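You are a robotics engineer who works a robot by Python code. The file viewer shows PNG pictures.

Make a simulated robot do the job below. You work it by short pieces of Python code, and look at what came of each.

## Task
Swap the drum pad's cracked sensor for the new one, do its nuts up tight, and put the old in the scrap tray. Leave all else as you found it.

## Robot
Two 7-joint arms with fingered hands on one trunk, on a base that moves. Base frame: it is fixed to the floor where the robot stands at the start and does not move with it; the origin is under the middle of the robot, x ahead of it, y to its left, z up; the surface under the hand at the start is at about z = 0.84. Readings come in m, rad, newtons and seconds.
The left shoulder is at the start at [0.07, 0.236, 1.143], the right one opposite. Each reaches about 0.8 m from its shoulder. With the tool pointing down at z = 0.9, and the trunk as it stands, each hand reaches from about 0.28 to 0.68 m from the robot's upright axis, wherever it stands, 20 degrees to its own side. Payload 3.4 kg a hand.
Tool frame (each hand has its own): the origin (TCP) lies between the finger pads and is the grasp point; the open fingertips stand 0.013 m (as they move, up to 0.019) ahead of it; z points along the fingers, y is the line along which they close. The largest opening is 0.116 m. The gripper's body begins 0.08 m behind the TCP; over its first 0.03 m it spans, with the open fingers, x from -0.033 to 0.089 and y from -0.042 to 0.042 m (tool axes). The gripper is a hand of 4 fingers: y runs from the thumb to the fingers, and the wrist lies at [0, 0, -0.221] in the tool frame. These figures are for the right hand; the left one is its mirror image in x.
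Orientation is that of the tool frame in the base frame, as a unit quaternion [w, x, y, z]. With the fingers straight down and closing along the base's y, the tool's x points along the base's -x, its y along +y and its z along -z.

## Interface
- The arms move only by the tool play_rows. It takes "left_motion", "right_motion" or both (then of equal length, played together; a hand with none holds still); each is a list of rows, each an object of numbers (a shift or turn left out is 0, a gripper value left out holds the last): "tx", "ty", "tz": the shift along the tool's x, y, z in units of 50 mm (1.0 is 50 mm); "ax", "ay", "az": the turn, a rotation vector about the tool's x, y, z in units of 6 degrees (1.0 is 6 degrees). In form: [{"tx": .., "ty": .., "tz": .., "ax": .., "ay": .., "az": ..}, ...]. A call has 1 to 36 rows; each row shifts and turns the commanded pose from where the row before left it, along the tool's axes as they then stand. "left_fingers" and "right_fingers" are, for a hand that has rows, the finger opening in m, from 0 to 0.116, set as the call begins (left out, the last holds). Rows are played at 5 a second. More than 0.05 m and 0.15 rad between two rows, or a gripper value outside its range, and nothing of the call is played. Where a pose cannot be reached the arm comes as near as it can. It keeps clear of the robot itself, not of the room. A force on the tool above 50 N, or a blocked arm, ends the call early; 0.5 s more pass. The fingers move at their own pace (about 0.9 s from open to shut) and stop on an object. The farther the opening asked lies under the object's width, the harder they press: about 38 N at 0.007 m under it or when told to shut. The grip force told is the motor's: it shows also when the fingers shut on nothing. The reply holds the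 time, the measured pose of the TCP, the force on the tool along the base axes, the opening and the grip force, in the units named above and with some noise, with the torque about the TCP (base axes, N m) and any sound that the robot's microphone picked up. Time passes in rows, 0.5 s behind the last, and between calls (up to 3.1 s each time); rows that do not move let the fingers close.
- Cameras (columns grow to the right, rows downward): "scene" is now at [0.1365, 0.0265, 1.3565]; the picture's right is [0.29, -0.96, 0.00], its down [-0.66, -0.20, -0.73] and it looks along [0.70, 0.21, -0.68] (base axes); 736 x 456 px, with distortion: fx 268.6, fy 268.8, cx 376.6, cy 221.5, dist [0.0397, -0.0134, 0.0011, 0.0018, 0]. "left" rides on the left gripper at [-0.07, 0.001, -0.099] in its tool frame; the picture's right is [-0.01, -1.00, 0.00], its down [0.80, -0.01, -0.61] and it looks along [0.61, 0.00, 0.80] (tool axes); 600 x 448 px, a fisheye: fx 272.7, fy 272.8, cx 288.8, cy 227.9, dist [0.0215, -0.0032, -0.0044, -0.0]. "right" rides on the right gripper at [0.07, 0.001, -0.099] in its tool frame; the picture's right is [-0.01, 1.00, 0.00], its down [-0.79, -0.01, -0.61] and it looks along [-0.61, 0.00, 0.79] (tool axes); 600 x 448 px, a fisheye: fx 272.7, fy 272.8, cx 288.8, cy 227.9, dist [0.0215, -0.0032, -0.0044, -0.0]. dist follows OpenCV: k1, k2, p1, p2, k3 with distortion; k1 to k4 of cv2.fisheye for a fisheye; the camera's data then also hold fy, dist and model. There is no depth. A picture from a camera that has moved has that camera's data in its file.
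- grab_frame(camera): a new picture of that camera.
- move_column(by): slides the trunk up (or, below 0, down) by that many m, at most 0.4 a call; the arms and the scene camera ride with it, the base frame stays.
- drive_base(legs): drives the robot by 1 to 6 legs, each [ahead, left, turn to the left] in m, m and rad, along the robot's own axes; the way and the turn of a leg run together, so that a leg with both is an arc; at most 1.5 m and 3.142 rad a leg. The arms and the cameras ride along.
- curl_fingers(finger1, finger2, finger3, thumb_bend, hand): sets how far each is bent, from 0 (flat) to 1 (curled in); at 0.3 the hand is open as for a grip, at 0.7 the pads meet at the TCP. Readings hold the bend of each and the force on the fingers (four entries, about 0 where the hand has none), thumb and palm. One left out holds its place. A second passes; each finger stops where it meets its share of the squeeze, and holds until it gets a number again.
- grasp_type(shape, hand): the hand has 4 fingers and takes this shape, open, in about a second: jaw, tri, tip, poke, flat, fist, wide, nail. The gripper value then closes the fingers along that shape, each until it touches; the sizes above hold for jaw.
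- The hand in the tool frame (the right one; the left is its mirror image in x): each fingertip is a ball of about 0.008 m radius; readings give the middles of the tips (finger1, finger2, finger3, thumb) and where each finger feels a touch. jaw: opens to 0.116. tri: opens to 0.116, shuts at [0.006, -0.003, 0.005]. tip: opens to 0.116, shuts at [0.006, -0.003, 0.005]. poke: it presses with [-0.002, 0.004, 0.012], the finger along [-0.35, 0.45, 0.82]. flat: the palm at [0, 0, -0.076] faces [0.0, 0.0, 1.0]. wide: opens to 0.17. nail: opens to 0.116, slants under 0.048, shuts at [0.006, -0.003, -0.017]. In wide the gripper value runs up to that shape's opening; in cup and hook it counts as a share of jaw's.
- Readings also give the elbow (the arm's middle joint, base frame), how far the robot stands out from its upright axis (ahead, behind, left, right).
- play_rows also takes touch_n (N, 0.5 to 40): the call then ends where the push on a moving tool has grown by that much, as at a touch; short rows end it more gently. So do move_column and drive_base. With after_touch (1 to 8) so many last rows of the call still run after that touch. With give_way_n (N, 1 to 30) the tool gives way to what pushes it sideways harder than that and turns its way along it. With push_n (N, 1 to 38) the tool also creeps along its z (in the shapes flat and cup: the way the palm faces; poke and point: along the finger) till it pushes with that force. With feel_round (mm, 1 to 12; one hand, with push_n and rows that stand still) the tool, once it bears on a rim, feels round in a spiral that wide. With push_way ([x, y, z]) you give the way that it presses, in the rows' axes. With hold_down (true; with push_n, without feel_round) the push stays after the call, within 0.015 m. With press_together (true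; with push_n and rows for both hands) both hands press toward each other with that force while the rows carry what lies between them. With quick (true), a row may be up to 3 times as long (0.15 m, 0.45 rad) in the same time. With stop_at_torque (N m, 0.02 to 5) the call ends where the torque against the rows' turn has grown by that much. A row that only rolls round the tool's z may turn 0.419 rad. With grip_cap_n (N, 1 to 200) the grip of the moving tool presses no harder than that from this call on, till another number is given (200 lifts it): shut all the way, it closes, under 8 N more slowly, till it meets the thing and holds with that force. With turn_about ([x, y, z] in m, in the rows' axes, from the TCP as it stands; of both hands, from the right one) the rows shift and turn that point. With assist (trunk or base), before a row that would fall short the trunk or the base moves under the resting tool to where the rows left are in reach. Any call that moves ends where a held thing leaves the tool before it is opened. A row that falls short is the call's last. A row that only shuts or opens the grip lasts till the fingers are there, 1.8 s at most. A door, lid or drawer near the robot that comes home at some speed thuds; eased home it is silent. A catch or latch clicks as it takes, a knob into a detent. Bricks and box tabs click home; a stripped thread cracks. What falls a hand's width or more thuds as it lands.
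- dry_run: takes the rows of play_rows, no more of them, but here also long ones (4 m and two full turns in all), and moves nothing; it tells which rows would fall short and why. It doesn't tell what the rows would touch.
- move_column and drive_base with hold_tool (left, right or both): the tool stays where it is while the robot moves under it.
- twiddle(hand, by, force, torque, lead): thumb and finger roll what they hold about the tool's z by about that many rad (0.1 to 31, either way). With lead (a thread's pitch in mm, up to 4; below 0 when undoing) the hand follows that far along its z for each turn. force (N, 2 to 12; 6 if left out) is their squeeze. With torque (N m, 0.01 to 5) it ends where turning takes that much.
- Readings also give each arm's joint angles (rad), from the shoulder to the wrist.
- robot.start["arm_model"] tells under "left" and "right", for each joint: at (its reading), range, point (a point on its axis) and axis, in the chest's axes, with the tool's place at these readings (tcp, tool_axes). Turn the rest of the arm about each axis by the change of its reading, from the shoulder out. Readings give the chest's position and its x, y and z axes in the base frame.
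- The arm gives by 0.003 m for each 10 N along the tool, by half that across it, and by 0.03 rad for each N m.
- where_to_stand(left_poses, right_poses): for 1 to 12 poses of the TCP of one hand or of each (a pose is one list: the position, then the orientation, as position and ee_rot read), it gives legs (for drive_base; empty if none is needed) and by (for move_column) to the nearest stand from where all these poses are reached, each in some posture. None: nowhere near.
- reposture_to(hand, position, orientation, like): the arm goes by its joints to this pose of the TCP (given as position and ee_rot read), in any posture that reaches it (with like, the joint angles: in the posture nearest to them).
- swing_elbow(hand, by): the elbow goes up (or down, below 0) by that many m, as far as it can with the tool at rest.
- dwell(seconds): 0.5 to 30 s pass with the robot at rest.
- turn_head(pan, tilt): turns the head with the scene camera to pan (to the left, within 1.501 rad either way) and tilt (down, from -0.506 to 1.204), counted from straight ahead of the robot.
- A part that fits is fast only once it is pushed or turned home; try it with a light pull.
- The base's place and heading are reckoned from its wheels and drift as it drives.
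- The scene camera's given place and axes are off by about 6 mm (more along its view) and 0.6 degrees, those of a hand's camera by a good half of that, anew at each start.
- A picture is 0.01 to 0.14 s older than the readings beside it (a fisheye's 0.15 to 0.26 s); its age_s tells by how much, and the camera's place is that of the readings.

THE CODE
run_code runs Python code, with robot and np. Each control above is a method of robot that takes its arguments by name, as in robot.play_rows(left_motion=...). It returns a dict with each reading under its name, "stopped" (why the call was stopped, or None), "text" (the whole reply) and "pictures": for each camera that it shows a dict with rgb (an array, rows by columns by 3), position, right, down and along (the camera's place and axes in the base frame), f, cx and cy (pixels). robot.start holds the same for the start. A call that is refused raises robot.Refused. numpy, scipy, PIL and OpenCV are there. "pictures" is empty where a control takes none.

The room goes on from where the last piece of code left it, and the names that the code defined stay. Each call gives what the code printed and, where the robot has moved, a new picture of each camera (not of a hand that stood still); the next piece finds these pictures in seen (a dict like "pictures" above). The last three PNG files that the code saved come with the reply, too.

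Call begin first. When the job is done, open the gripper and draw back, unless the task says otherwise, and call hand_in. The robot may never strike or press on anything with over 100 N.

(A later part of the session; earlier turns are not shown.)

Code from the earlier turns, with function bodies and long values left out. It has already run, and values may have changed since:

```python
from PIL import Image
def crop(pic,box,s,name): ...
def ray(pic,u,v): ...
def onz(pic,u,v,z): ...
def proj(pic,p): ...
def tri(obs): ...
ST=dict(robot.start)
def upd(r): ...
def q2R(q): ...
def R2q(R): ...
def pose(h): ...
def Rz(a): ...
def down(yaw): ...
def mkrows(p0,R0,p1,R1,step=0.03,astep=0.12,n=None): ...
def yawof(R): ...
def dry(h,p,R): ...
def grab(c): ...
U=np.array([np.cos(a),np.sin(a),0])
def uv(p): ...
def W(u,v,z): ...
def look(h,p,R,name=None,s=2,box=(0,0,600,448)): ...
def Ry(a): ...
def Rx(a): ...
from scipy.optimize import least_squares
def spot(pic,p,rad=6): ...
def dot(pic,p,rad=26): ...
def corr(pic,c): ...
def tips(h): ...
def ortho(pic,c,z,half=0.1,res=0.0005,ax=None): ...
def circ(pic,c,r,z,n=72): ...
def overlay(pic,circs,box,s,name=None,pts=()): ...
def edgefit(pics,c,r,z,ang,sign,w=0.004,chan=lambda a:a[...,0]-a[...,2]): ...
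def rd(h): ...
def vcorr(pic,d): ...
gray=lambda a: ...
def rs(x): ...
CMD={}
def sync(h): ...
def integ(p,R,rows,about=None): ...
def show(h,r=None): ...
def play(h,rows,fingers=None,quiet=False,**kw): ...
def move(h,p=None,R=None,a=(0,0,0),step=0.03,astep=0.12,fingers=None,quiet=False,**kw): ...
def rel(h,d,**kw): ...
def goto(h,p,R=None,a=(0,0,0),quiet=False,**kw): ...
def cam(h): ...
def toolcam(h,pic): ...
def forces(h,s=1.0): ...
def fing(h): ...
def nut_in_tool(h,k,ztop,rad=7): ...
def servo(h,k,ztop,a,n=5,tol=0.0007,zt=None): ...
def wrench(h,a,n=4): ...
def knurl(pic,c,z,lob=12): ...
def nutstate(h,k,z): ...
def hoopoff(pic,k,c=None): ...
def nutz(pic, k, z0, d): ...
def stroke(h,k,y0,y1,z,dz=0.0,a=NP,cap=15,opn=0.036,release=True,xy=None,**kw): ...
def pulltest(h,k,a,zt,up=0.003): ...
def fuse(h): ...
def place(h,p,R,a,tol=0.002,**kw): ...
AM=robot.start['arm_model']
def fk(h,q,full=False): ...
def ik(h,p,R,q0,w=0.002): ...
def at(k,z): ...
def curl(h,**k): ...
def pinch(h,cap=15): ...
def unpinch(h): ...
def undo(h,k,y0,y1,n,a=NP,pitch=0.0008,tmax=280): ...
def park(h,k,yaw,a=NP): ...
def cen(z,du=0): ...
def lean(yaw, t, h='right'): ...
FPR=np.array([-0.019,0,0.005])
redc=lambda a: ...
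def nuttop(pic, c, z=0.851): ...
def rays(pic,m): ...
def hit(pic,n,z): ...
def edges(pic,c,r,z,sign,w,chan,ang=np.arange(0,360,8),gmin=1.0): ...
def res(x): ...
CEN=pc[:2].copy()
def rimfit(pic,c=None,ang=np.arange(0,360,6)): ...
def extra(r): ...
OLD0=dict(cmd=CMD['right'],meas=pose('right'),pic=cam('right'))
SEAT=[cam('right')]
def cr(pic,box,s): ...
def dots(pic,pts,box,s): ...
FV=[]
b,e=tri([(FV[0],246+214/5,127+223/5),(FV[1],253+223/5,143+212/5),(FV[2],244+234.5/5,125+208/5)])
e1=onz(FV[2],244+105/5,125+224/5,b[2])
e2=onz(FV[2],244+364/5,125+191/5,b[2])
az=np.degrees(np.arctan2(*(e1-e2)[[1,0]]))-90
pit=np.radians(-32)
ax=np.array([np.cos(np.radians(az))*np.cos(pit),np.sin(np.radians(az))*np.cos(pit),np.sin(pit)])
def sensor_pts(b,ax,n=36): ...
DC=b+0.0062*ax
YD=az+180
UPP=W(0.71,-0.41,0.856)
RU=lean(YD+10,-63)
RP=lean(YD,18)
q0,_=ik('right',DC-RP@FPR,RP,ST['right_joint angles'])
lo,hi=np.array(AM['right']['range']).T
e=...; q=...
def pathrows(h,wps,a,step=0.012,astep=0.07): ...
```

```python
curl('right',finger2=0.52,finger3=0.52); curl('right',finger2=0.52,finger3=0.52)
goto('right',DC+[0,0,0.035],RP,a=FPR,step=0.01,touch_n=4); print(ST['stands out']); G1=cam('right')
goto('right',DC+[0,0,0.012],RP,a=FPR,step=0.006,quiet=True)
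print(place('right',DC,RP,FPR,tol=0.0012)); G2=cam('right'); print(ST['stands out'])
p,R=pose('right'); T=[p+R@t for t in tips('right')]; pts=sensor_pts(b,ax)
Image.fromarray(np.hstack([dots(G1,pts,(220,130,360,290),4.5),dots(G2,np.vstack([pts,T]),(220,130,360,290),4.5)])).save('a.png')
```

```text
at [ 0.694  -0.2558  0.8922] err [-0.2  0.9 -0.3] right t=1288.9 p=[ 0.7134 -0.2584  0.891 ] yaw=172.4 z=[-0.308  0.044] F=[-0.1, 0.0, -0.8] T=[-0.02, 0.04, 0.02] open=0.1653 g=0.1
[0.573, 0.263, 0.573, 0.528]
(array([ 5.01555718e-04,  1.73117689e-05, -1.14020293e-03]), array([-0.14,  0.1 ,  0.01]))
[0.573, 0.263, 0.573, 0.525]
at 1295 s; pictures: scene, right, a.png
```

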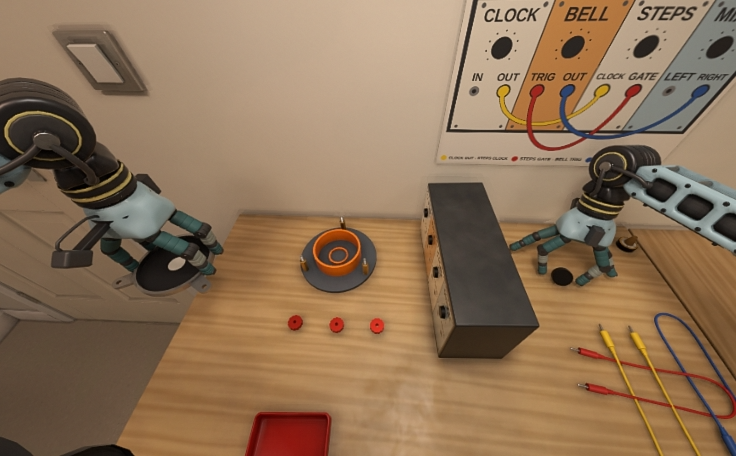

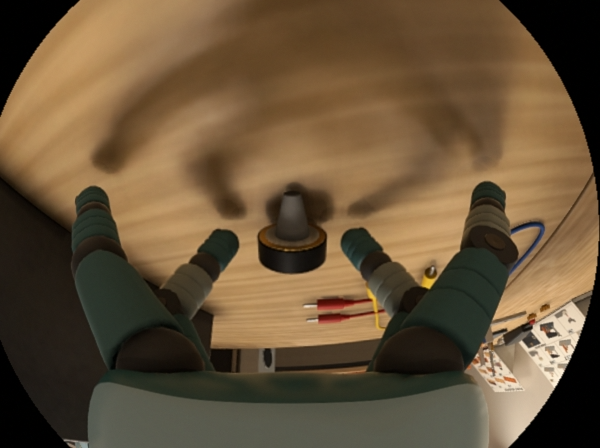

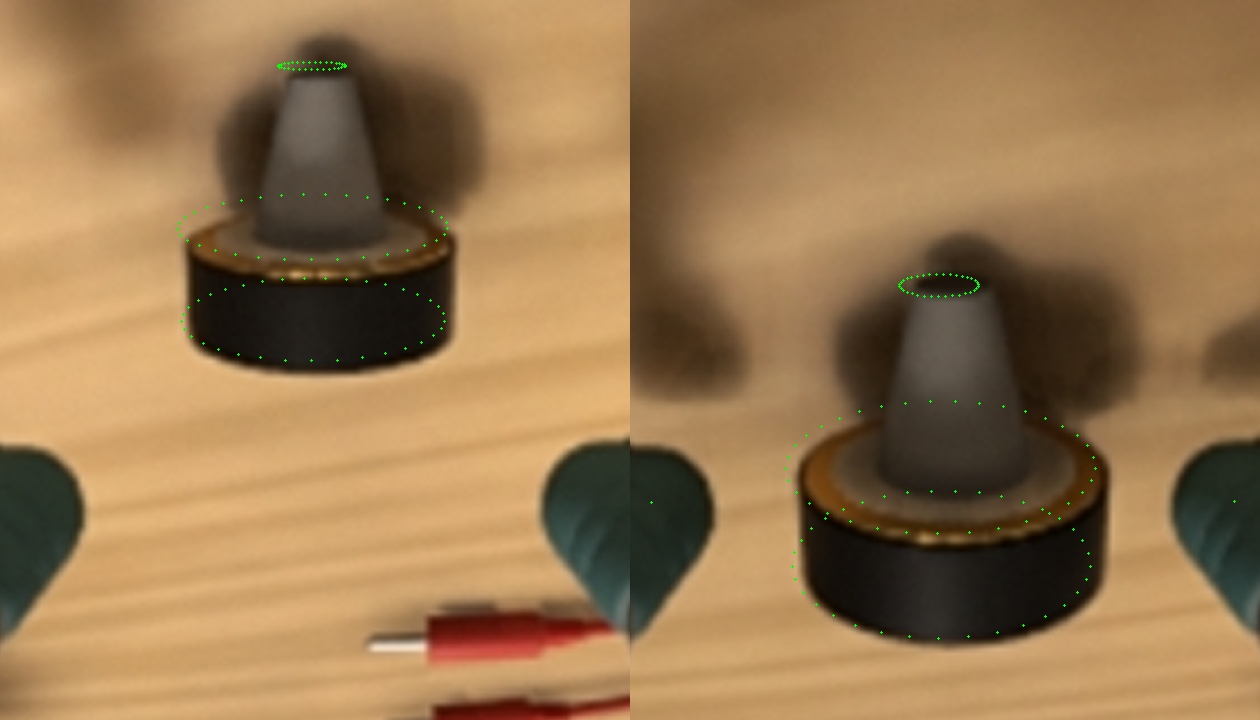

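```python
rel('right',0.0014*G2['down']+0.0009*G2['right'],quiet=True); rd('right'); G1=cam('right')
play('right',[{}],grip_cap_n=26,quiet=True)
r=curl('right',finger2=0.8,finger3=0.8); rd('right'); rd('right'); fing('right'); G2=cam('right'); print(ST['right_mean force'])
rel('right',[0,0,0.005],step=0.001); upd(robot.dwell(seconds=2)); fing('right'); G3=cam('right')
Image.fromarray(np.hstack([cr(q,(230,170,350,290),3.5) for q in (G1,G2,G3)])).save('a.png')
```

```text
tips [[0.0193, 0.0899, -0.0101], [-0.0192, 0.0235, 0.0044], [-0.0185, -0.0241, 0.0037], [0.019, -0.09, -0.0094]] ff [0.0, 7.9, 7.9, 0.0, 0.0, 0.0] bend [0.03, 0.6, 0.6, 0.04] {'right_touch': [None, [-0.0189, 0.0167, 0.0048], [-0.0195, -0.0178, 0.0047], None]}
[0.02, 0.3, 0.23]
right t=1301.8 p=[ 0.7118 -0.261   0.8629] yaw=172.4 z=[-0.308  0.044] F=[0.7, 0.3, 0.5] T=[0.0, 0.01, -0.01] open=0.1653 g=8.3
   tips [[0.0193, 0.0899, -0.0101], [-0.0192, 0.0235, 0.0044], [-0.0185, -0.0241, 0.0037], [0.019, -0.09, -0.0094]] ff [0.0, 8.0, 7.9, 0.0, 0.0, 0.1] bend [0.03, 0.6, 0.6, 0.04] {'right_touch': [None, [-0.0188, 0.0177, 0.0045], [-0.0184, -0.0182, 0.0051], None]}
at 1304 s; pictures: scene, right, a.png
```

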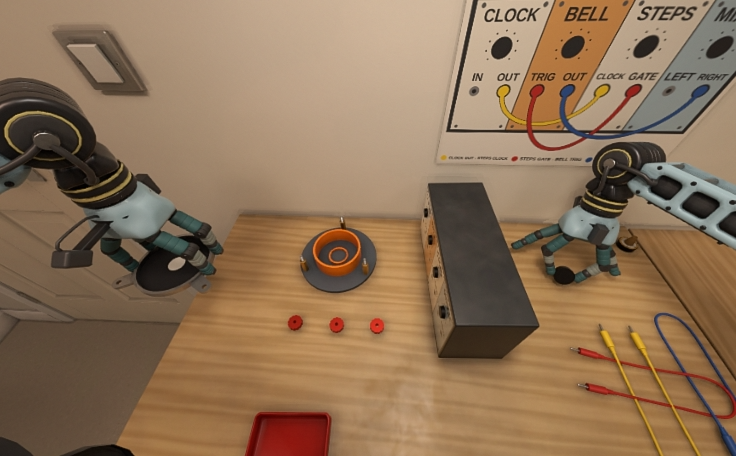

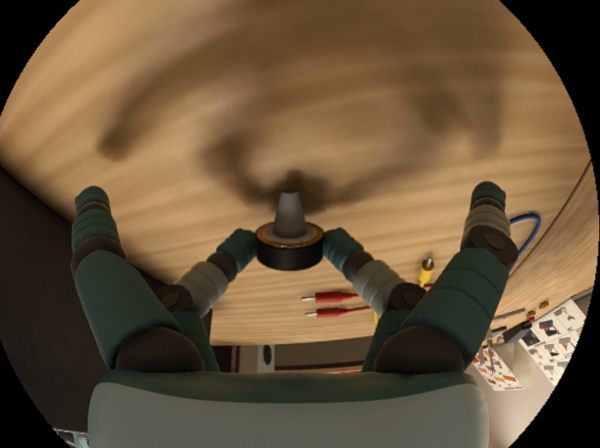

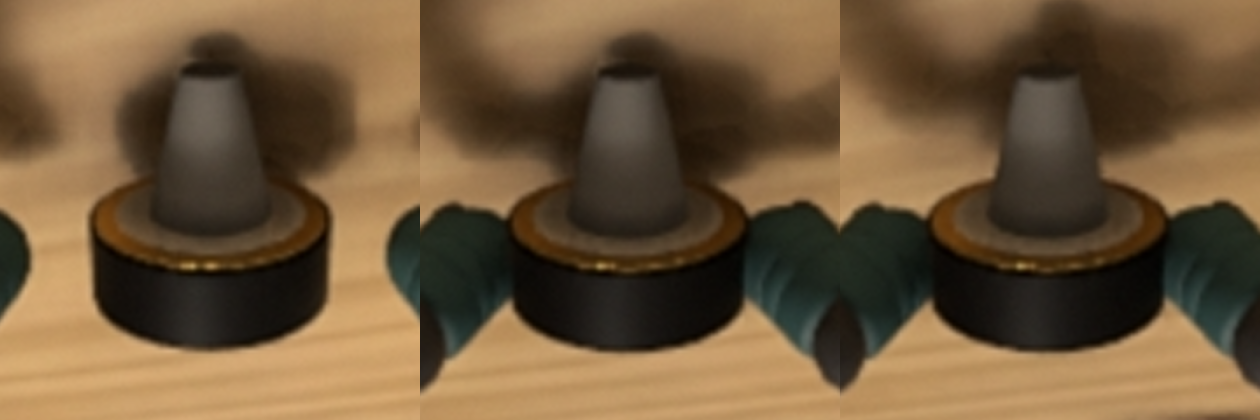

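```python
Z=np.array([0,0,1.])
c=DC*[1,1,0]+[0,0,0.868]
goto('right',c,RP,a=FPR,quiet=True)
goto('right',c,lean(YD,-22),a=FPR,astep=0.05); G1=cam('right'); print(ST['right_finger forces'],ST['right_joint angles'])
UP=W(0.705,-0.41,0.868)
goto('right',(c+UP)/2,lean(188,-42),a=FPR,astep=0.05,step=0.008); G2=cam('right'); print(ST['right_finger forces'],ST['right_joint angles'],uv(np.array(ST['right_elbow'])),ST['stands out'])
goto('right',UP,lean(200,-60),a=FPR,astep=0.04,step=0.008); G3=cam('right'); print(ST['right_finger forces'],ST['right_joint angles'],uv(np.array(ST['right_elbow'])),ST['stands out'])
Image.fromarray(np.hstack([cr(q,(230,170,350,290),3.5) for q in (G1,G2,G3)])).save('a.png')
```

```text
at [ 0.692  -0.2576  0.8681] err [-2.1 -0.9  0.1] right t=1310.6 p=[ 0.7076 -0.2597  0.8799] yaw=172.2 z=[ 0.372 -0.053] F=[-0.3, -0.2, -0.8] T=[0.01, -0.01, 0.04] open=0.1653 g=8.1
[0.0, 7.8, 7.9, 0.1, 0.0, 0.0] [1.203, 1.484, -1.407, 2.201, -2.072, 1.246, -0.442]
at [ 0.7308 -0.266   0.8679] err [-0.5 -1.  -0.1] right t=1313.8 p=[ 0.7414 -0.2645  0.8844] yaw=-171.9 z=[0.667 0.092] F=[0.7, -0.1, -0.1] T=[0.0, 0.01, 0.0] open=0.1653 g=7.9
[0.0, 7.8, 7.8, 0.1, 0.0, 0.0] [1.103, 1.641, -1.477, 2.257, -2.456, 0.775, -0.506] [ 0.283 -0.544  1.147] [0.5, 0.263, 0.573, 0.575]
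at [ 0.7666 -0.2721  0.8697] err [-1.8  1.2  1.7] right t=1318.6 p=[ 0.7715 -0.2703  0.8886] yaw=-159.7 z=[0.813 0.298] F=[-0.5, -0.4, -0.8] T=[0.0, 0.01, 0.0] open=0.1653 g=7.6
[0.0, 7.6, 7.7, 0.0, 0.1, 0.0] [1.957, 1.759, -2.41, 2.121, -2.8, 0.311, -0.539] [ 0.255 -0.536  1.11 ] [0.534, 0.263, 0.573, 0.575]
at 1319 s; pictures: scene, right, a.png
```

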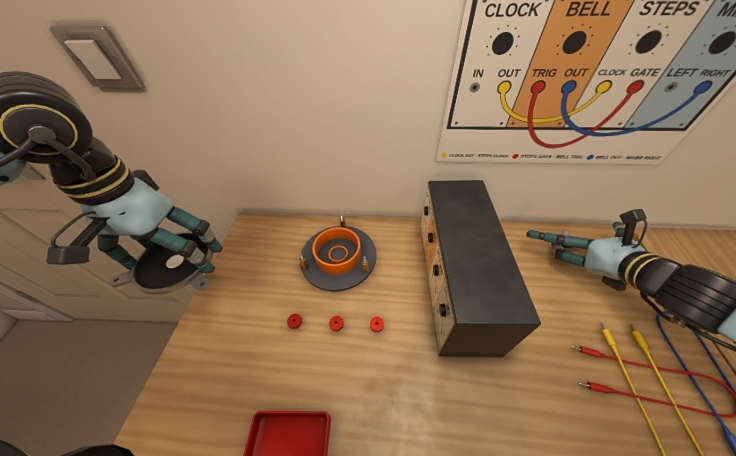

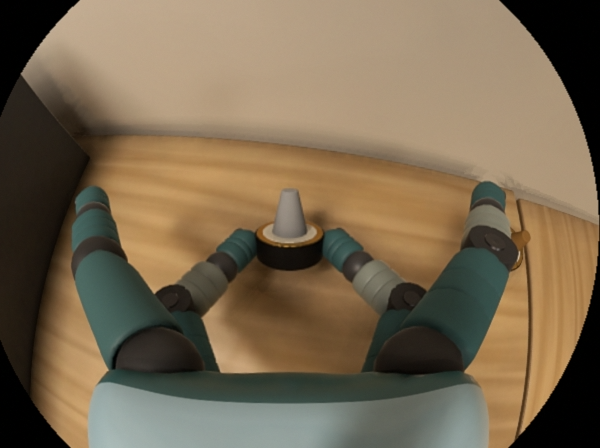

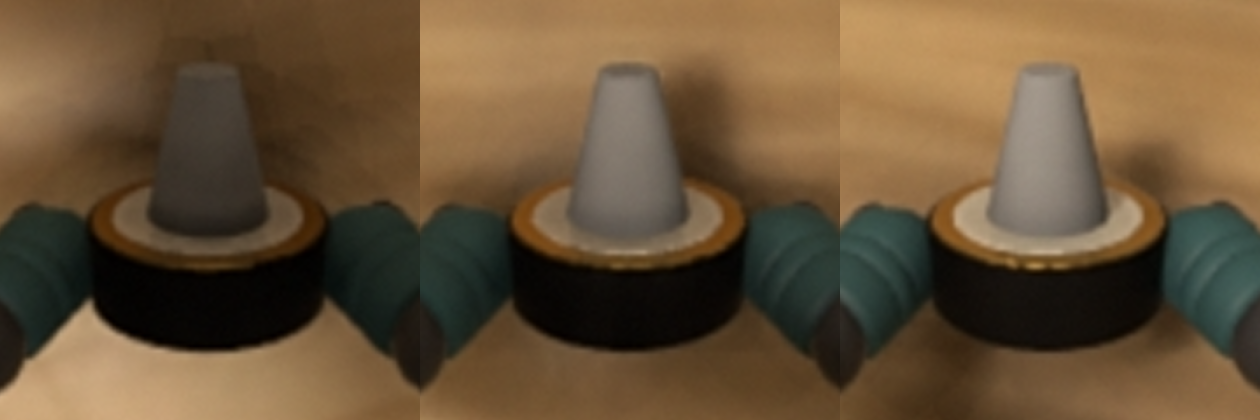

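```python
dd=np.array([np.cos(np.radians(20)),np.sin(np.radians(20)),0])
ims=[]
def st():
    p,R=pose('right'); F=forces('right',0.5); print((p+R@FPR).round(4),F,ST['right_finger forces'],ST['right_joint angles']); ims.append(cam('right')); return F
r=move('right',UP*[1,1,0]+[0,0,0.859],a=FPR,step=0.001,touch_n=2.0); st()
for i in range(3):
    r=rel('right',-0.0018*dd+[0,0,-0.002],step=0.001,quiet=True); F=st()
    if np.linalg.norm(F)>6: break
Image.fromarray(np.hstack([cr(q,(235,170,345,290),3) for q in ims])).save('a.png')
```

```text
right t=1321.3 p=[ 0.775  -0.27    0.8781] yaw=-159.7 z=[0.813 0.298] F=[-0.3, -0.4, -0.1] T=[0.02, -0.02, 0.02] open=0.1653 g=7.2
[ 0.7701 -0.2718  0.8592] [ 0.09 -0.47 -0.18] [0.1, 7.6, 7.7, 0.0, 0.1, 0.1] [2.046, 1.749, -2.525, 2.098, -2.88, 0.3, -0.471]
[ 0.7676 -0.2736  0.8579] [-0.15 -0.36 -0.11] [0.0, 7.7, 7.6, 0.0, 0.0, 0.0] [2.056, 1.759, -2.538, 2.1, -2.878, 0.3, -0.483]
[ 0.7645 -0.2748  0.8562] [-0.73 -1.24  2.75] [0.0, 8.3, 7.9, 0.0, 0.0, 0.0] [2.079, 1.772, -2.562, 2.101, -2.878, 0.298, -0.496]
[ 0.7637 -0.2757  0.8526] [-0.72  1.12  2.13] [0.0, 7.4, 8.8, 0.1, 0.1, 0.0] [2.072, 1.778, -2.56, 2.1, -2.876, 0.291, -0.503]
at 1327 s; pictures: scene, right, a.png
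```

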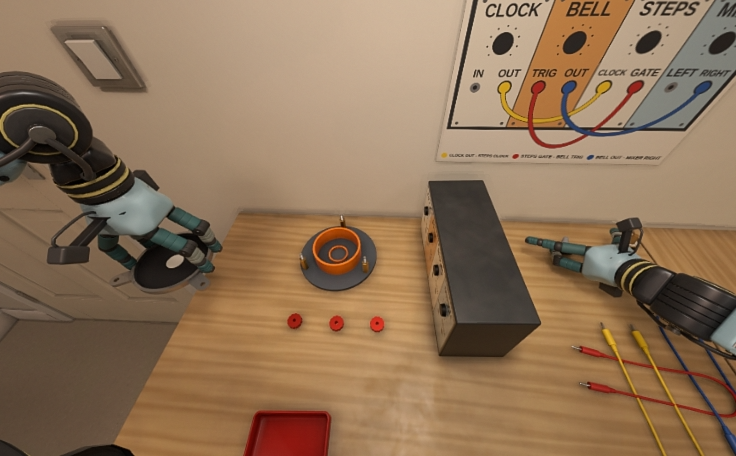

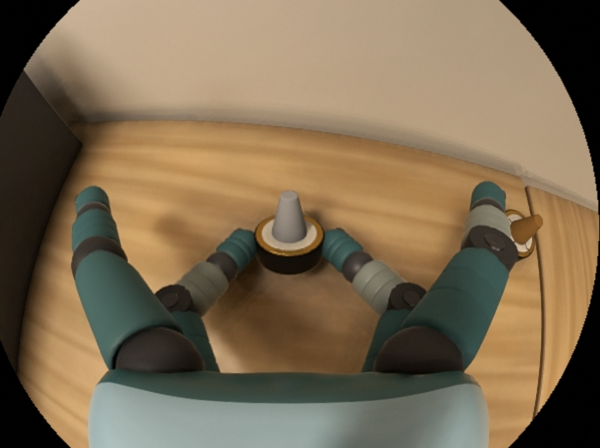

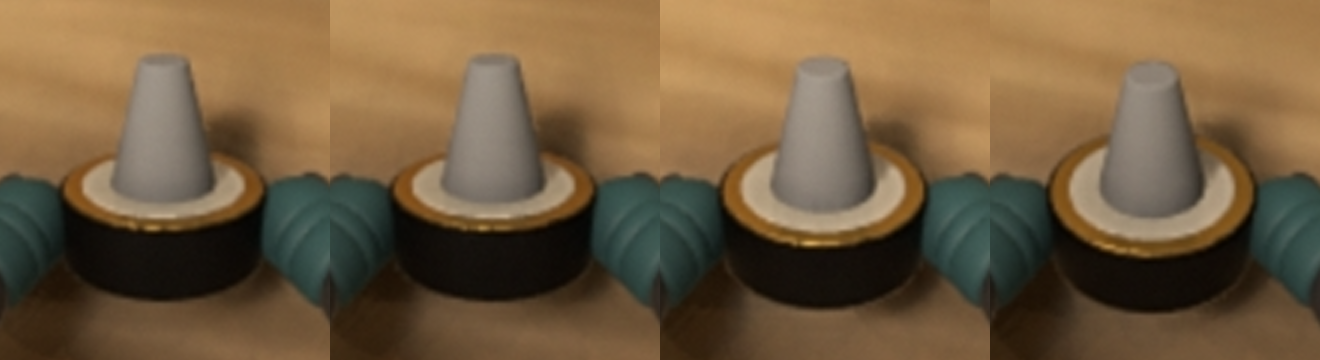

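```python
ims=[]
r=rel('right',-0.001*dd+[0,0,-0.002],step=0.001,quiet=True); F=st()
curl('right',finger2=0.53,finger3=0.53); upd(robot.dwell(seconds=2)); st()
p,R=CMD['right']; c=p+R@FPR
goto('right',c+[0,0,0.05],lean(200,-54),a=FPR,step=0.005,astep=0.02); ims.append(cam('right'))
Image.fromarray(np.hstack([cr(q,(235,170,345,340),3) for q in ims])).save('a.png')
goto('right',W(0.66,-0.40,0.93),lean(185,-30),a=FPR,step=0.01,astep=0.06)
goto('right',W(0.62,-0.40,0.94),lean(175,0),a=FPR,step=0.01,astep=0.08); print(ST['right_joint angles'])
```

```text
[ 0.7626 -0.2763  0.8512] [-0.09  0.65  1.63] [0.0, 7.7, 8.4, 0.0, 0.0, 0.0] [2.08, 1.789, -2.571, 2.101, -2.878, 0.29, -0.511]
[ 0.7632 -0.2767  0.8512] [-0.06 -0.07 -0.05] [0.1, 0.0, 0.1, 0.1, 0.0, 0.0] [2.082, 1.789, -2.573, 2.101, -2.878, 0.291, -0.511]
at [ 0.7623 -0.2744  0.8997] err [-0.1  1.1 -1.3] right t=1336.7 p=[ 0.769 -0.272  0.918] yaw=-160.0 z=[0.759 0.277] F=[-0.4, -0.4, -0.1] T=[-0.02, 0.0, 0.0] open=0.1653 g=0.0
at [ 0.7225 -0.2723  0.9303] err [ 0.2 -0.6  0.3] right t=1339.7 p=[ 0.7364 -0.2711  0.9441] yaw=-175.0 z=[0.497 0.041] F=[0.4, -0.3, -0.1] T=[-0.02, -0.02, -0.01] open=0.1653 g=0.1
at [ 0.6841 -0.2792  0.9394] err [ 1.1 -0.1 -0.6] right t=1342.3 p=[ 0.703  -0.2808  0.9444] yaw=175.2 z=[ 0. -0.] F=[0.0, -0.2, 0.0] T=[0.0, 0.01, -0.01] open=0.1653 g=0.0
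[1.984, 1.353, -1.953, 1.876, -1.482, 1.566, -0.798]
at 1342 s; pictures: scene, right, a.png
```

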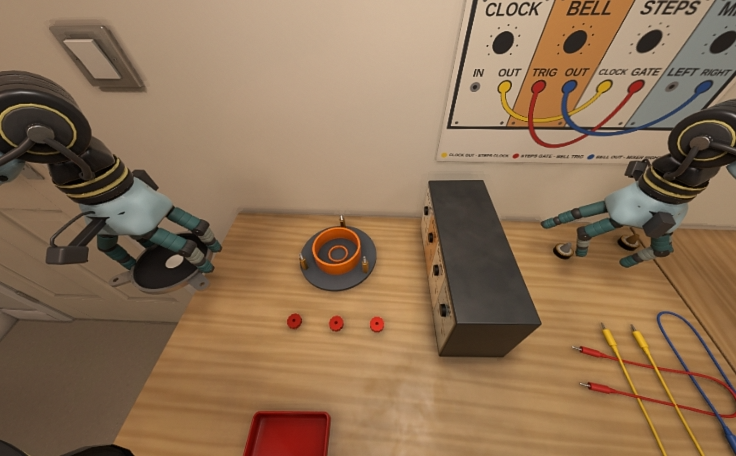

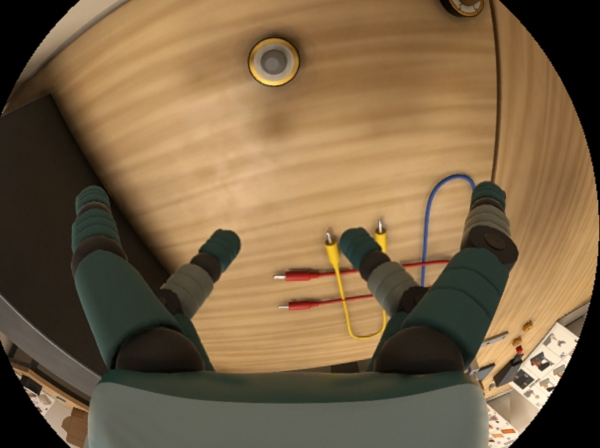

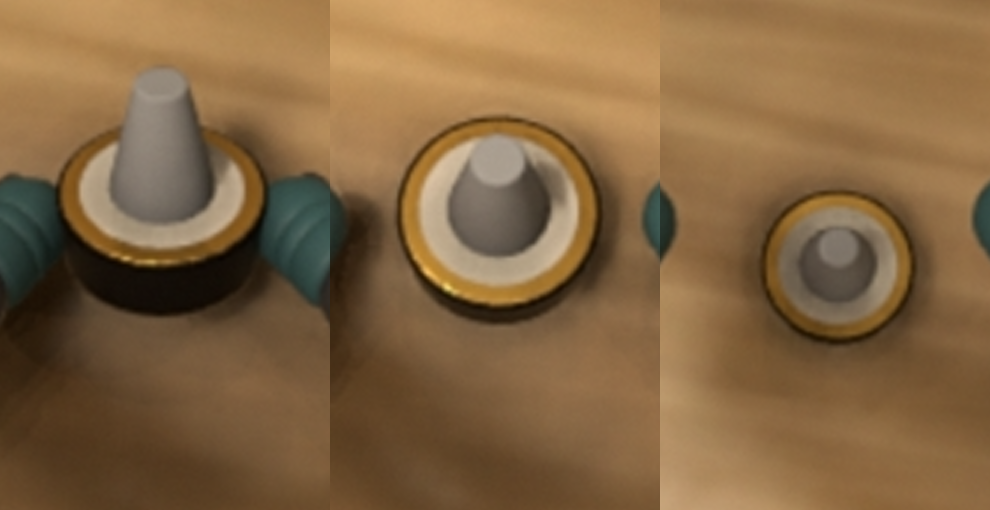

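```python
gold=lambda a:(a[...,0]-a[...,2])
def sensfit(pics,c,z=0.8535,fitz=False):
    x=np.r_[c[:2],z,0.0128,0.0168]
    for w in (0.003,0.0015,0.0012):
        Es=[]
        for q in pics:
            t0=np.degrees(np.arctan2(*(np.array(q['position'])[:2]-x[:2])[[1,0]])); ang=t0+np.arange(-120,121,8)
            Es.append((q,rays(q,edges(q,x[:2],x[3],x[2],1,w,gold,ang,0.8)),rays(q,edges(q,x[:2],x[4],x[2],-1,w,gold,ang,0.8))))
        f=lambda x:np.concatenate([np.r_[np.linalg.norm(hit(q,a,x[2])[:,:2]-x[:2],axis=1)-x[3],np.linalg.norm(hit(q,b,x[2])[:,:2]-x[:2],axis=1)-x[4]] for q,a,b in Es]+[[(x[2]-z)*(0.01 if fitz else 30),(x[3]-0.0128)*3,(x[4]-0.0168)*3]])
        x=least_squares(f,x,loss='cauchy',f_scale=0.0003,x_scale=0.001).x
    return x
SV=[cam('right')]; c=onz(SV[0],273.5,62,0.8535); crop(SV[0],(233,22,313,102),8,'b.png'); print(sensfit(SV,c))
RL=lean(70,8)
goto('right',W(0.64,-0.40,0.94),lean(120,0),a=FPR,astep=0.1,quiet=True); SV.append(cam('right'))
d70=np.array([np.cos(np.radians(70)),np.sin(np.radians(70)),0])
goto('right',[c[0],c[1],0.91]+0.05*d70,down(70),a=FPR,astep=0.1,quiet=True); SV.append(cam('right'))
goto('right',[c[0],c[1],0.89],RL,a=FPR,quiet=True); SV.append(cam('right'))
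for q in SV: print(sensfit([q],c).round(4))
xs=sensfit(SV,c,fitz=True); print('all',xs.round(4))
Image.fromarray(np.hstack([dots(f,sensor_pts(np.r_[xs[:2],0.841],Z),np.r_[proj(f,c)[0]-[40,45],proj(f,c)[0]+[40,55]].round(),4) for f in SV])).save('a.png')
```

```text
[ 0.76610279 -0.27577509  0.8535      0.01345759  0.01637817]
[ 0.7661 -0.2758  0.8535  0.0135  0.0164]
[ 0.7654 -0.2761  0.8535  0.0135  0.0165]
[ 0.7645 -0.2773  0.8535  0.0137  0.0164]
[ 0.7639 -0.2773  0.8535  0.0135  0.0166]
all [ 0.7653 -0.2751  0.8504  0.0138  0.0168]
at 1352 s; pictures: scene, right, b.png, a.png
```

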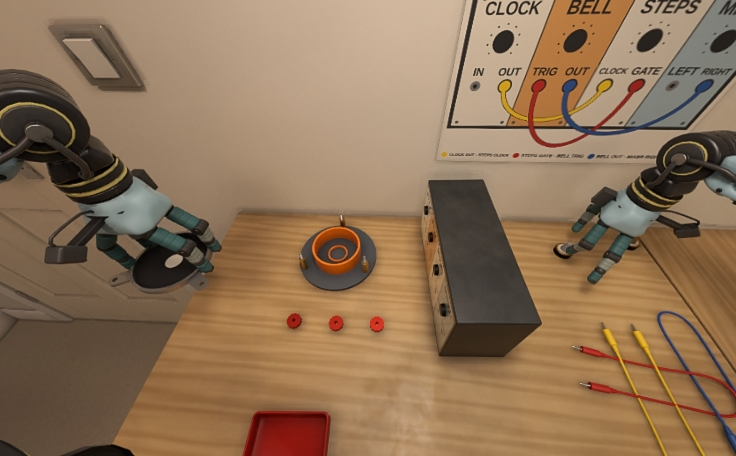

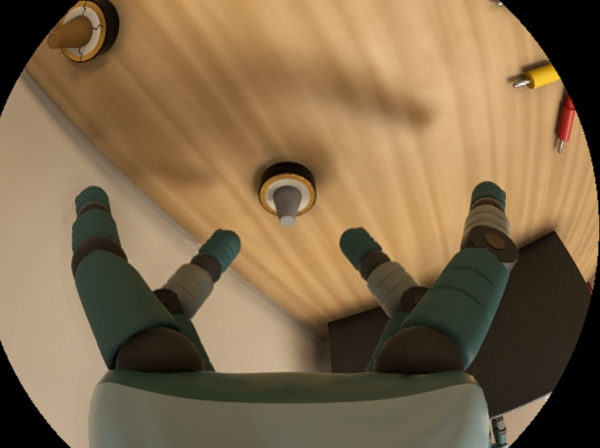

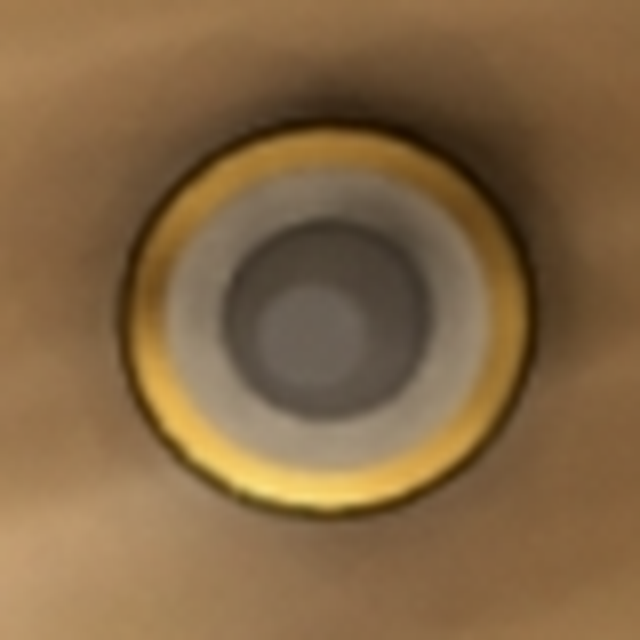

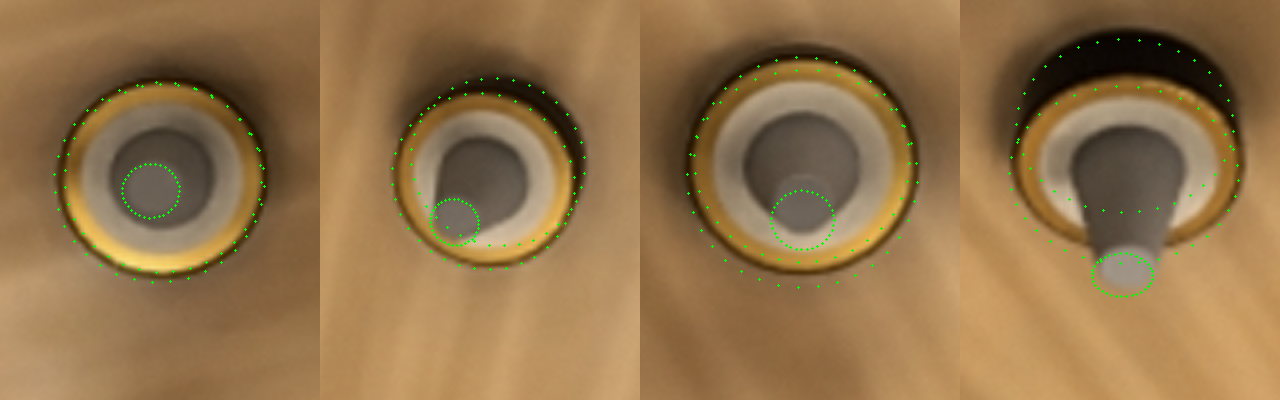

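```python
c=np.array([0.7642,-0.2773,0.8635])
curl('right',finger2=0.6,finger3=0.6); play('right',[{}],grip_cap_n=18,quiet=True)
goto('right',c+[0,0,0.012],RL,a=FPR,step=0.006,quiet=True); goto('right',c,RL,a=FPR,step=0.004,quiet=True)
AT=np.array([-0.0186,0,0.005])
for i in range(10):
    pic=cam('right'); x=sensfit([pic],c); p,R=pose('right'); e=np.r_[x[:2],0.8635]-(p+R@AT); et=down(70).T@e
    print(x.round(4),(et*1000).round(1))
    if abs(et[0])<0.0007 and abs(et[1])<0.0012 and abs(e[2])<0.0011: break
    rel('right',0.55*e,quiet=True); rd('right')
else: raise RuntimeError('not centred')
ims=[pic]
r=curl('right',finger2=0.85,finger3=0.85); rd('right'); rd('right'); fing('right'); ims.append(cam('right'))
rel('right',[0,0,0.005],step=0.001,quiet=True); upd(robot.dwell(seconds=8)); ims.append(cam('right'))
for i in range(3):
    play('right',[dict(ty=0.25),dict(ty=-0.25),dict(az=0.8),dict(az=-0.8),dict(tz=-0.25),dict(tz=0.25)],quiet=True)
upd(robot.dwell(seconds=3)); fing('right'); ims.append(cam('right')); HELD=ims[-1]
Image.fromarray(np.hstack([cr(q,(245,150,335,280),3.5) for q in ims])).save('a.png')
```

```text
[ 0.7642 -0.2783  0.8535  0.0136  0.0167] [1.  0.6 0.1]
[ 0.7632 -0.2792  0.8535  0.0134  0.0165] [ 1.3  1.1 -0.2]
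[ 0.7636 -0.2774  0.8535  0.0135  0.0167] [-0.6  0.2 -0.8]
   tips [[0.0193, 0.0899, -0.0101], [-0.0183, 0.0108, 0.0009], [-0.0186, -0.0116, 0.0017], [0.019, -0.09, -0.0094]] ff [0.0, 5.0, 5.2, 0.0, 0.0, 0.0] bend [0.03, 0.69, 0.68, 0.04] {'right_touch': [None, [-0.0198, 0.0052, 0.004], [-0.0202, -0.0058, 0.0032], None]}
   tips [[0.0193, 0.0899, -0.0101], [-0.0183, 0.0108, 0.0009], [-0.0186, -0.0116, 0.0017], [0.019, -0.09, -0.0094]] ff [0.0, 4.9, 5.0, 0.0, 0.0, 0.0] bend [0.03, 0.69, 0.68, 0.04] {'right_touch': [None, [-0.0199, 0.0059, 0.0041], [-0.02, -0.006, 0.0027], None]}
at 1383 s; pictures: scene, right, a.png
```

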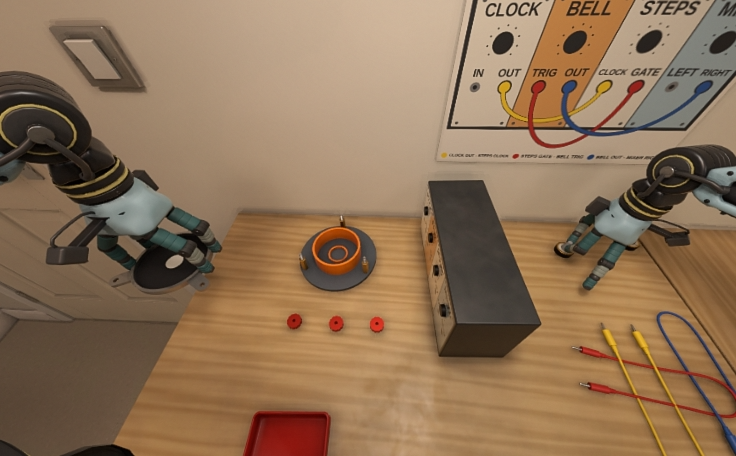

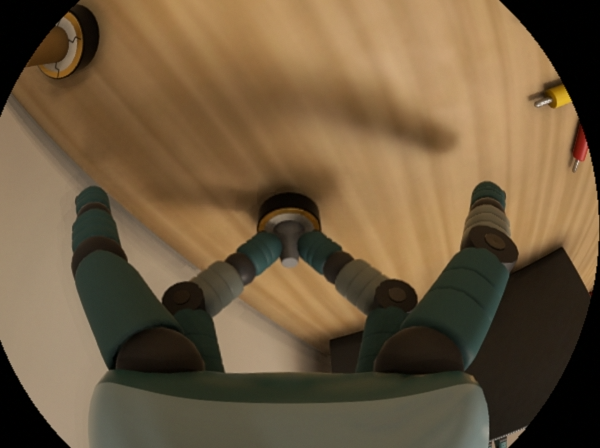

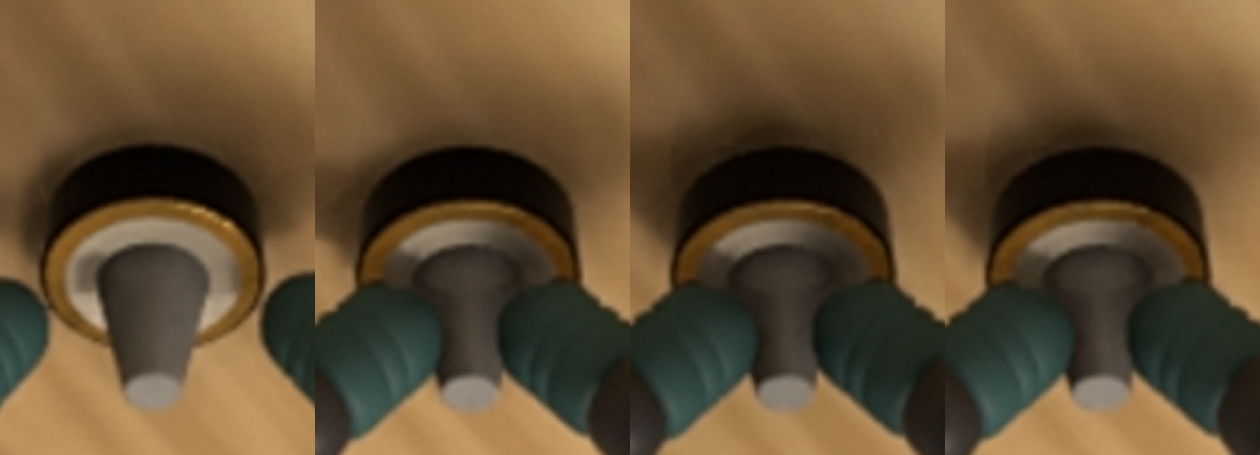

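```python
def touchx(h,n=6):
    T=[];P=[]
    for i in range(n):
        r=rd(h); t=r.get(h+'_touch'); T.append([t[1],t[2]]); P.append(tips(h)[1:3])
    return np.mean(T,0).round(4),np.mean(P,0).round(4)
print(touchx('right'))
r=move('right',CMD['right'][0]-[0,0,0.008],step=0.001,touch_n=1.5); print(forces('right'))
curl('right',finger2=0.6,finger3=0.6); rd('right')
AT=np.array([-0.0163,0,0.005]); ZP=0.8625
for i in range(12):
    pic=cam('right'); x=sensfit([pic],c); p,R=pose('right'); e=np.r_[x[:2],ZP]-(p+R@AT); et=down(70).T@e
    print(x.round(4),(et*1000).round(1))
    if abs(et[0])<0.0006 and abs(et[1])<0.0012 and abs(e[2])<0.001: break
    rel('right',0.55*e,quiet=True); rd('right')
else: raise RuntimeError('not centred')
ims=[pic]
r=curl('right',finger2=0.85,finger3=0.85); rd('right'); rd('right'); print(ST['right_mean force'],ST['right_finger forces']); ims.append(cam('right'))
rel('right',[0,0,0.005],step=0.001,quiet=True); print(touchx('right')); ims.append(cam('right'))
for i in range(3):
    play('right',[dict(ty=0.25),dict(ty=-0.25),dict(az=0.8),dict(az=-0.8),dict(tz=-0.25),dict(tz=0.25)],quiet=True)
print(touchx('right')); ims.append(cam('right')); HELD=ims[-1]
Image.fromarray(np.hstack([cr(q,(245,150,335,280),3.5) for q in ims])).save('a.png')
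```

```text
(array([[-0.0201,  0.0057,  0.0041],
       [-0.0201, -0.0058,  0.0029]]), array([[-0.0183,  0.0108,  0.0009],
       [-0.0186, -0.0116,  0.0017]]))
right t=1388.5 p=[ 0.7564 -0.2972  0.8654] yaw=70.2 z=[0.045 0.13 ] F=[-0.1, 0.1, 0.1] T=[-0.02, 0.03, 0.02] open=0.1653 g=5.0
[0.09 0.16 0.13]
[ 0.7627 -0.2786  0.8535  0.0135  0.0168] [-2.8  0.3  0.2]
[ 0.7628 -0.2753  0.8535  0.0137  0.0168] [-4.   0.1 -1.2]
[ 0.7643 -0.2775  0.8535  0.0133  0.0165] [-0.2 -1.2 -0.1]
[0.13, -0.44, 0.16] [0.0, 5.2, 5.2, 0.0, 0.0, 0.0]
(array([[-0.0181,  0.0062,  0.0041],
       [-0.018 , -0.0061,  0.0042]]), array([[-0.019 ,  0.012 ,  0.0022],
       [-0.0187, -0.0125,  0.003 ]]))
(array([[-0.0181,  0.0058,  0.0041],
       [-0.0178, -0.0061,  0.0042]]), array([[-0.019 ,  0.012 ,  0.0022],
       [-0.0187, -0.0125,  0.003 ]]))
at 1411 s; pictures: scene, right, a.png
```

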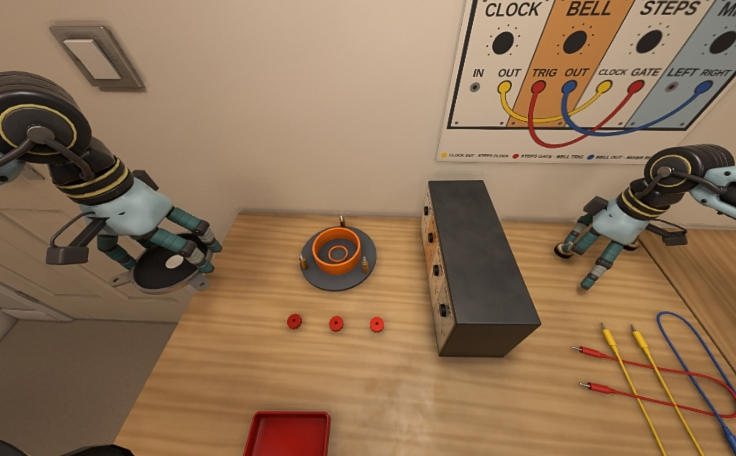

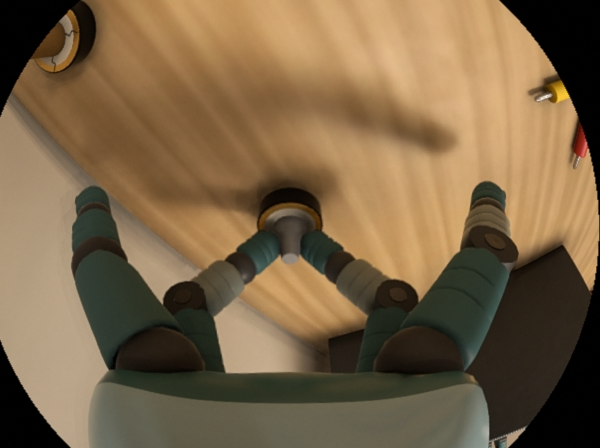

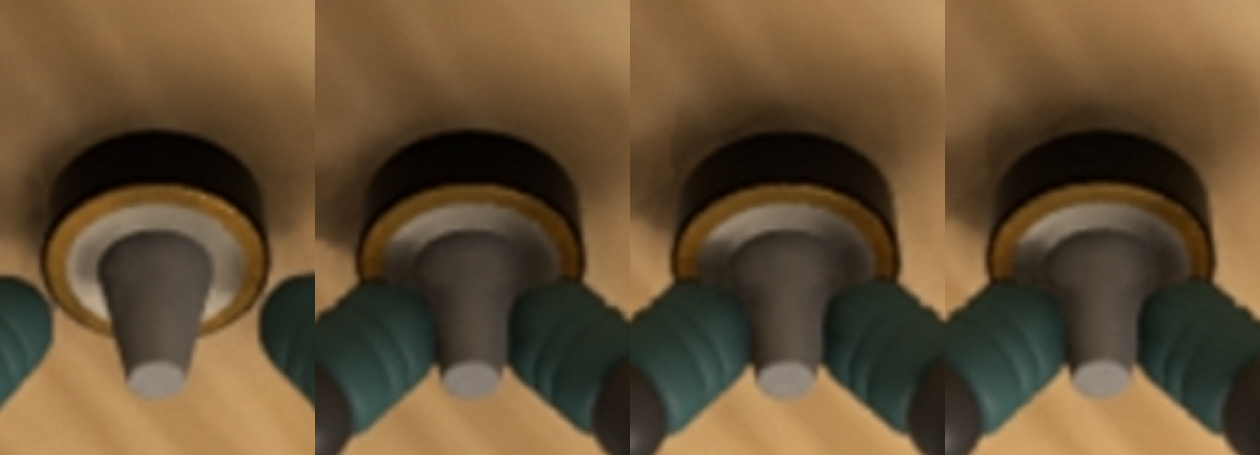

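```python
p,R=pose('right'); AS=np.array([-0.0165,0,0.005]); HP=0.0218
c0=CMD['right'][0]+CMD['right'][1]@AS
goto('right',c0+[0,0,0.04],a=AS,step=0.008,quiet=True)
goto('right',W(0.68,-0.37,1.03),a=AS,step=0.012,quiet=True); print(touchx('right',2)[0])
goto('right',W(0.65,-0.12,1.03),a=AS,step=0.012,quiet=True); print(touchx('right',2)[0])
goto('right',cen(1.03,-0.01),a=AS,step=0.012,quiet=True)
goto('right',cen(0.94),RL,a=AS,step=0.01); SEAT=[SEAT[0],cam('right')]; print(rimfit(SEAT[-1])-CEN,touchx('right',2)[0])
goto('right',cen(0.895),RL,a=AS,step=0.006); SEAT.append(cam('right')); print(rimfit(SEAT[-1])-CEN)
Eo=[];Ei=[]
for q in SEAT[:2]:
    c=rimfit(q); Ei.append((q,c,rays(q,edges(q,c,0.0185,0.854,1,0.003,redc,np.arange(0,360,10),2.0)))); Eo.append((q,c,rays(q,edges(q,c,0.0215,0.854,-1,0.003,redc,np.arange(0,360,10),2.0))))
s=least_squares(lambda x:np.concatenate([np.linalg.norm(hit(q,n,x[0])[:,:2]-c,axis=1)-x[1] for q,c,n in Ei]+[np.linalg.norm(hit(q,n,x[0])[:,:2]-c,axis=1)-x[2] for q,c,n in Eo]),[0.854,0.018,0.0215],loss='cauchy',f_scale=0.0003,x_scale=0.001); print('ring z, ri, ro',s.x)
RING=s.x
p,R=pose('right'); b=p+R@AS
overlay(SEAT[-1],[(rimfit(SEAT[-1]),RING[1],RING[0]),(b,0.0174,b[2]-HP),(b,0.0168,b[2]-HP+0.0125)],np.array([220,130,360,280]),7,'a.png');
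```

```text
[[-0.0177  0.006   0.004 ]
 [-0.0178 -0.0056  0.0038]]
[[-0.0173  0.006   0.004 ]
 [-0.0175 -0.0061  0.0038]]
at [0.644  0.2011 0.9408] err [1.5 1.  0.8] right t=1439.7 p=[0.6381 0.1851 0.9435] yaw=69.7 z=[0.05  0.127] F=[0.1, -0.1, -1.0] T=[0.01, -0.03, 0.0] open=0.1653 g=5.2
[-0.00051594 -0.00139864] [[-0.0174  0.006   0.0037]
 [-0.0182 -0.0057  0.0044]]
at [0.6443 0.2006 0.8956] err [1.8 0.5 0.6] right t=1444.9 p=[0.6384 0.1846 0.8983] yaw=69.7 z=[0.05  0.127] F=[0.4, -0.1, -0.4] T=[0.01, 0.02, 0.02] open=0.1653 g=5.0
[ 0.00035068 -0.00089796]
ring z, ri, ro [0.85586326 0.01771898 0.02116949]
at 1445 s; pictures: scene, right, a.png
```

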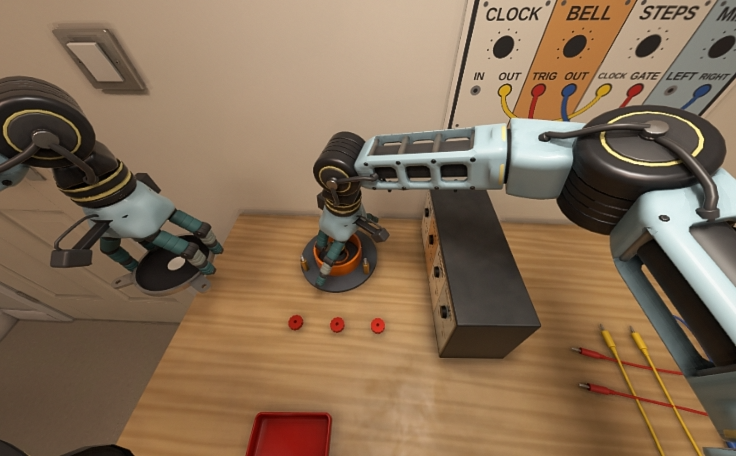

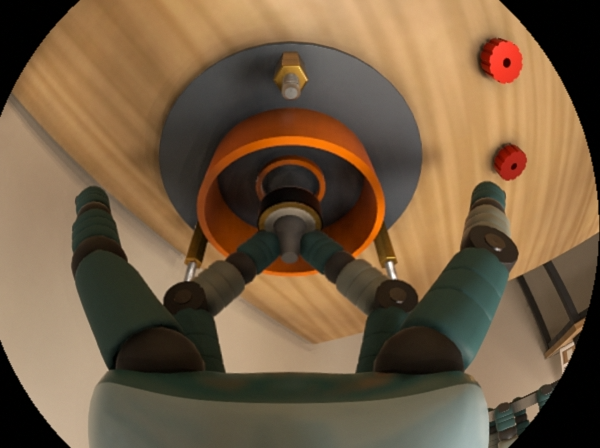

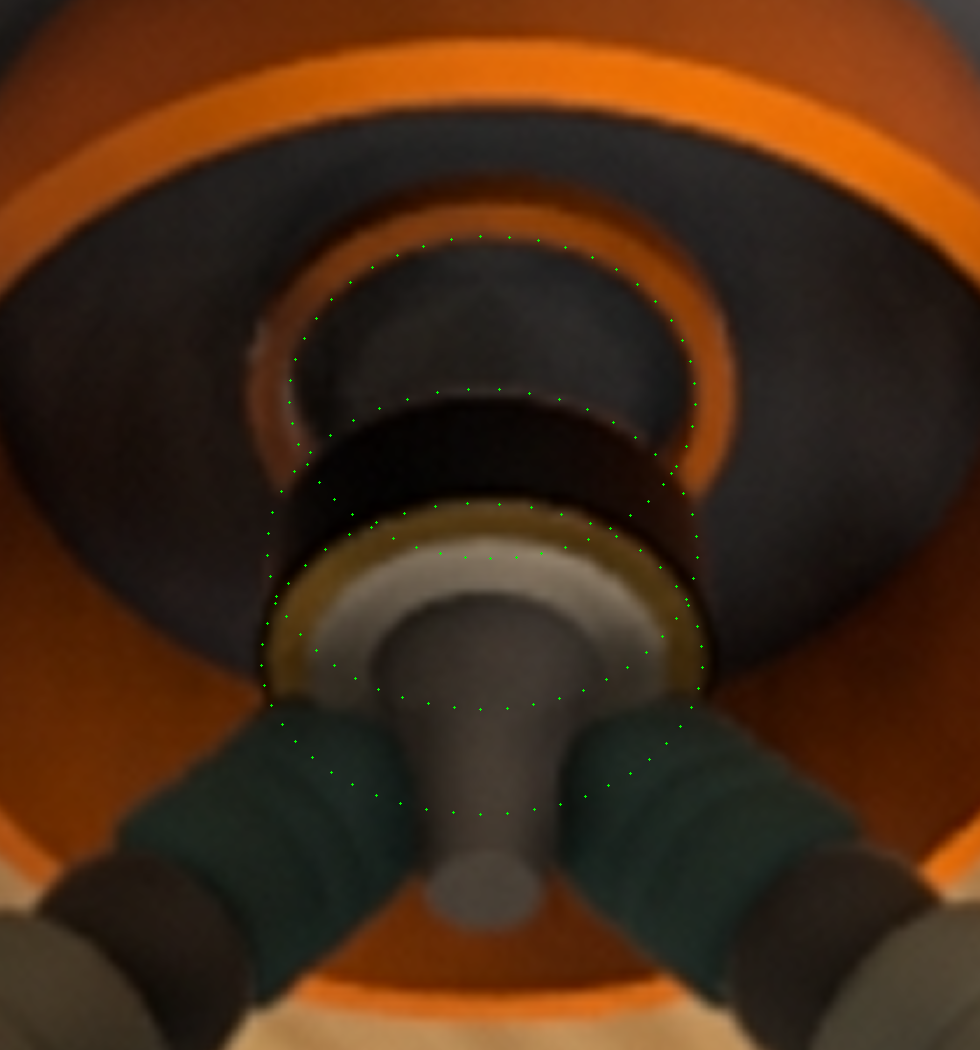

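```python
AS=np.array([-0.0165,0.0004,0.005]); CEN=CEN+[0,-0.0009]
goto('right',cen(0.8808),RL,a=AS,step=0.004)
for i in range(12):
    pic=cam('right'); rc=rimfit(pic); p,R=pose('right'); b=p+R@AS; e=np.r_[rc,0.8808]-b; et=down(70).T@e
    print((rc-CEN).round(4),(et*1000).round(1),ST['right_mean force'])
    if np.linalg.norm(e[:2])<0.0007: break
    rel('right',0.55*e,quiet=True); rd('right')
ims=[pic]
r=move('right',CMD['right'][0]-[0,0,0.009],step=0.0007,touch_n=1.6); F=forces('right'); p,R=pose('right'); b=p+R@AS; pic=cam('right'); print(F,b,rimfit(pic)-b[:2]); ims.append(pic)
Image.fromarray(np.hstack([cr(q,(235,150,345,280),4) for q in ims+[OLD0['pic']]])).save('a.png')
```

```text
at [0.6422 0.1989 0.8805] err [-0.3 -0.3 -0.3] right t=1446.9 p=[0.6367 0.1828 0.8832] yaw=69.7 z=[0.05  0.127] F=[0.1, 0.8, 0.0] T=[0.0, 0.03, -0.02] open=0.1653 g=5.3
[-0.0006 -0.0007] [ 0.5  0.2 -0.3] [-0.04, 0.09, 0.03]
right t=1449.5 p=[0.6381 0.184  0.8794] yaw=69.7 z=[0.05  0.127] F=[0.3, 0.9, -0.2] T=[-0.03, 0.0, 0.01] open=0.1653 g=5.8
[-0.18  0.03  0.28] [0.64364999 0.2001034  0.87670034] [-1.11242075e-03 -7.00523969e-05]
at 1450 s; pictures: scene, right, a.png
```

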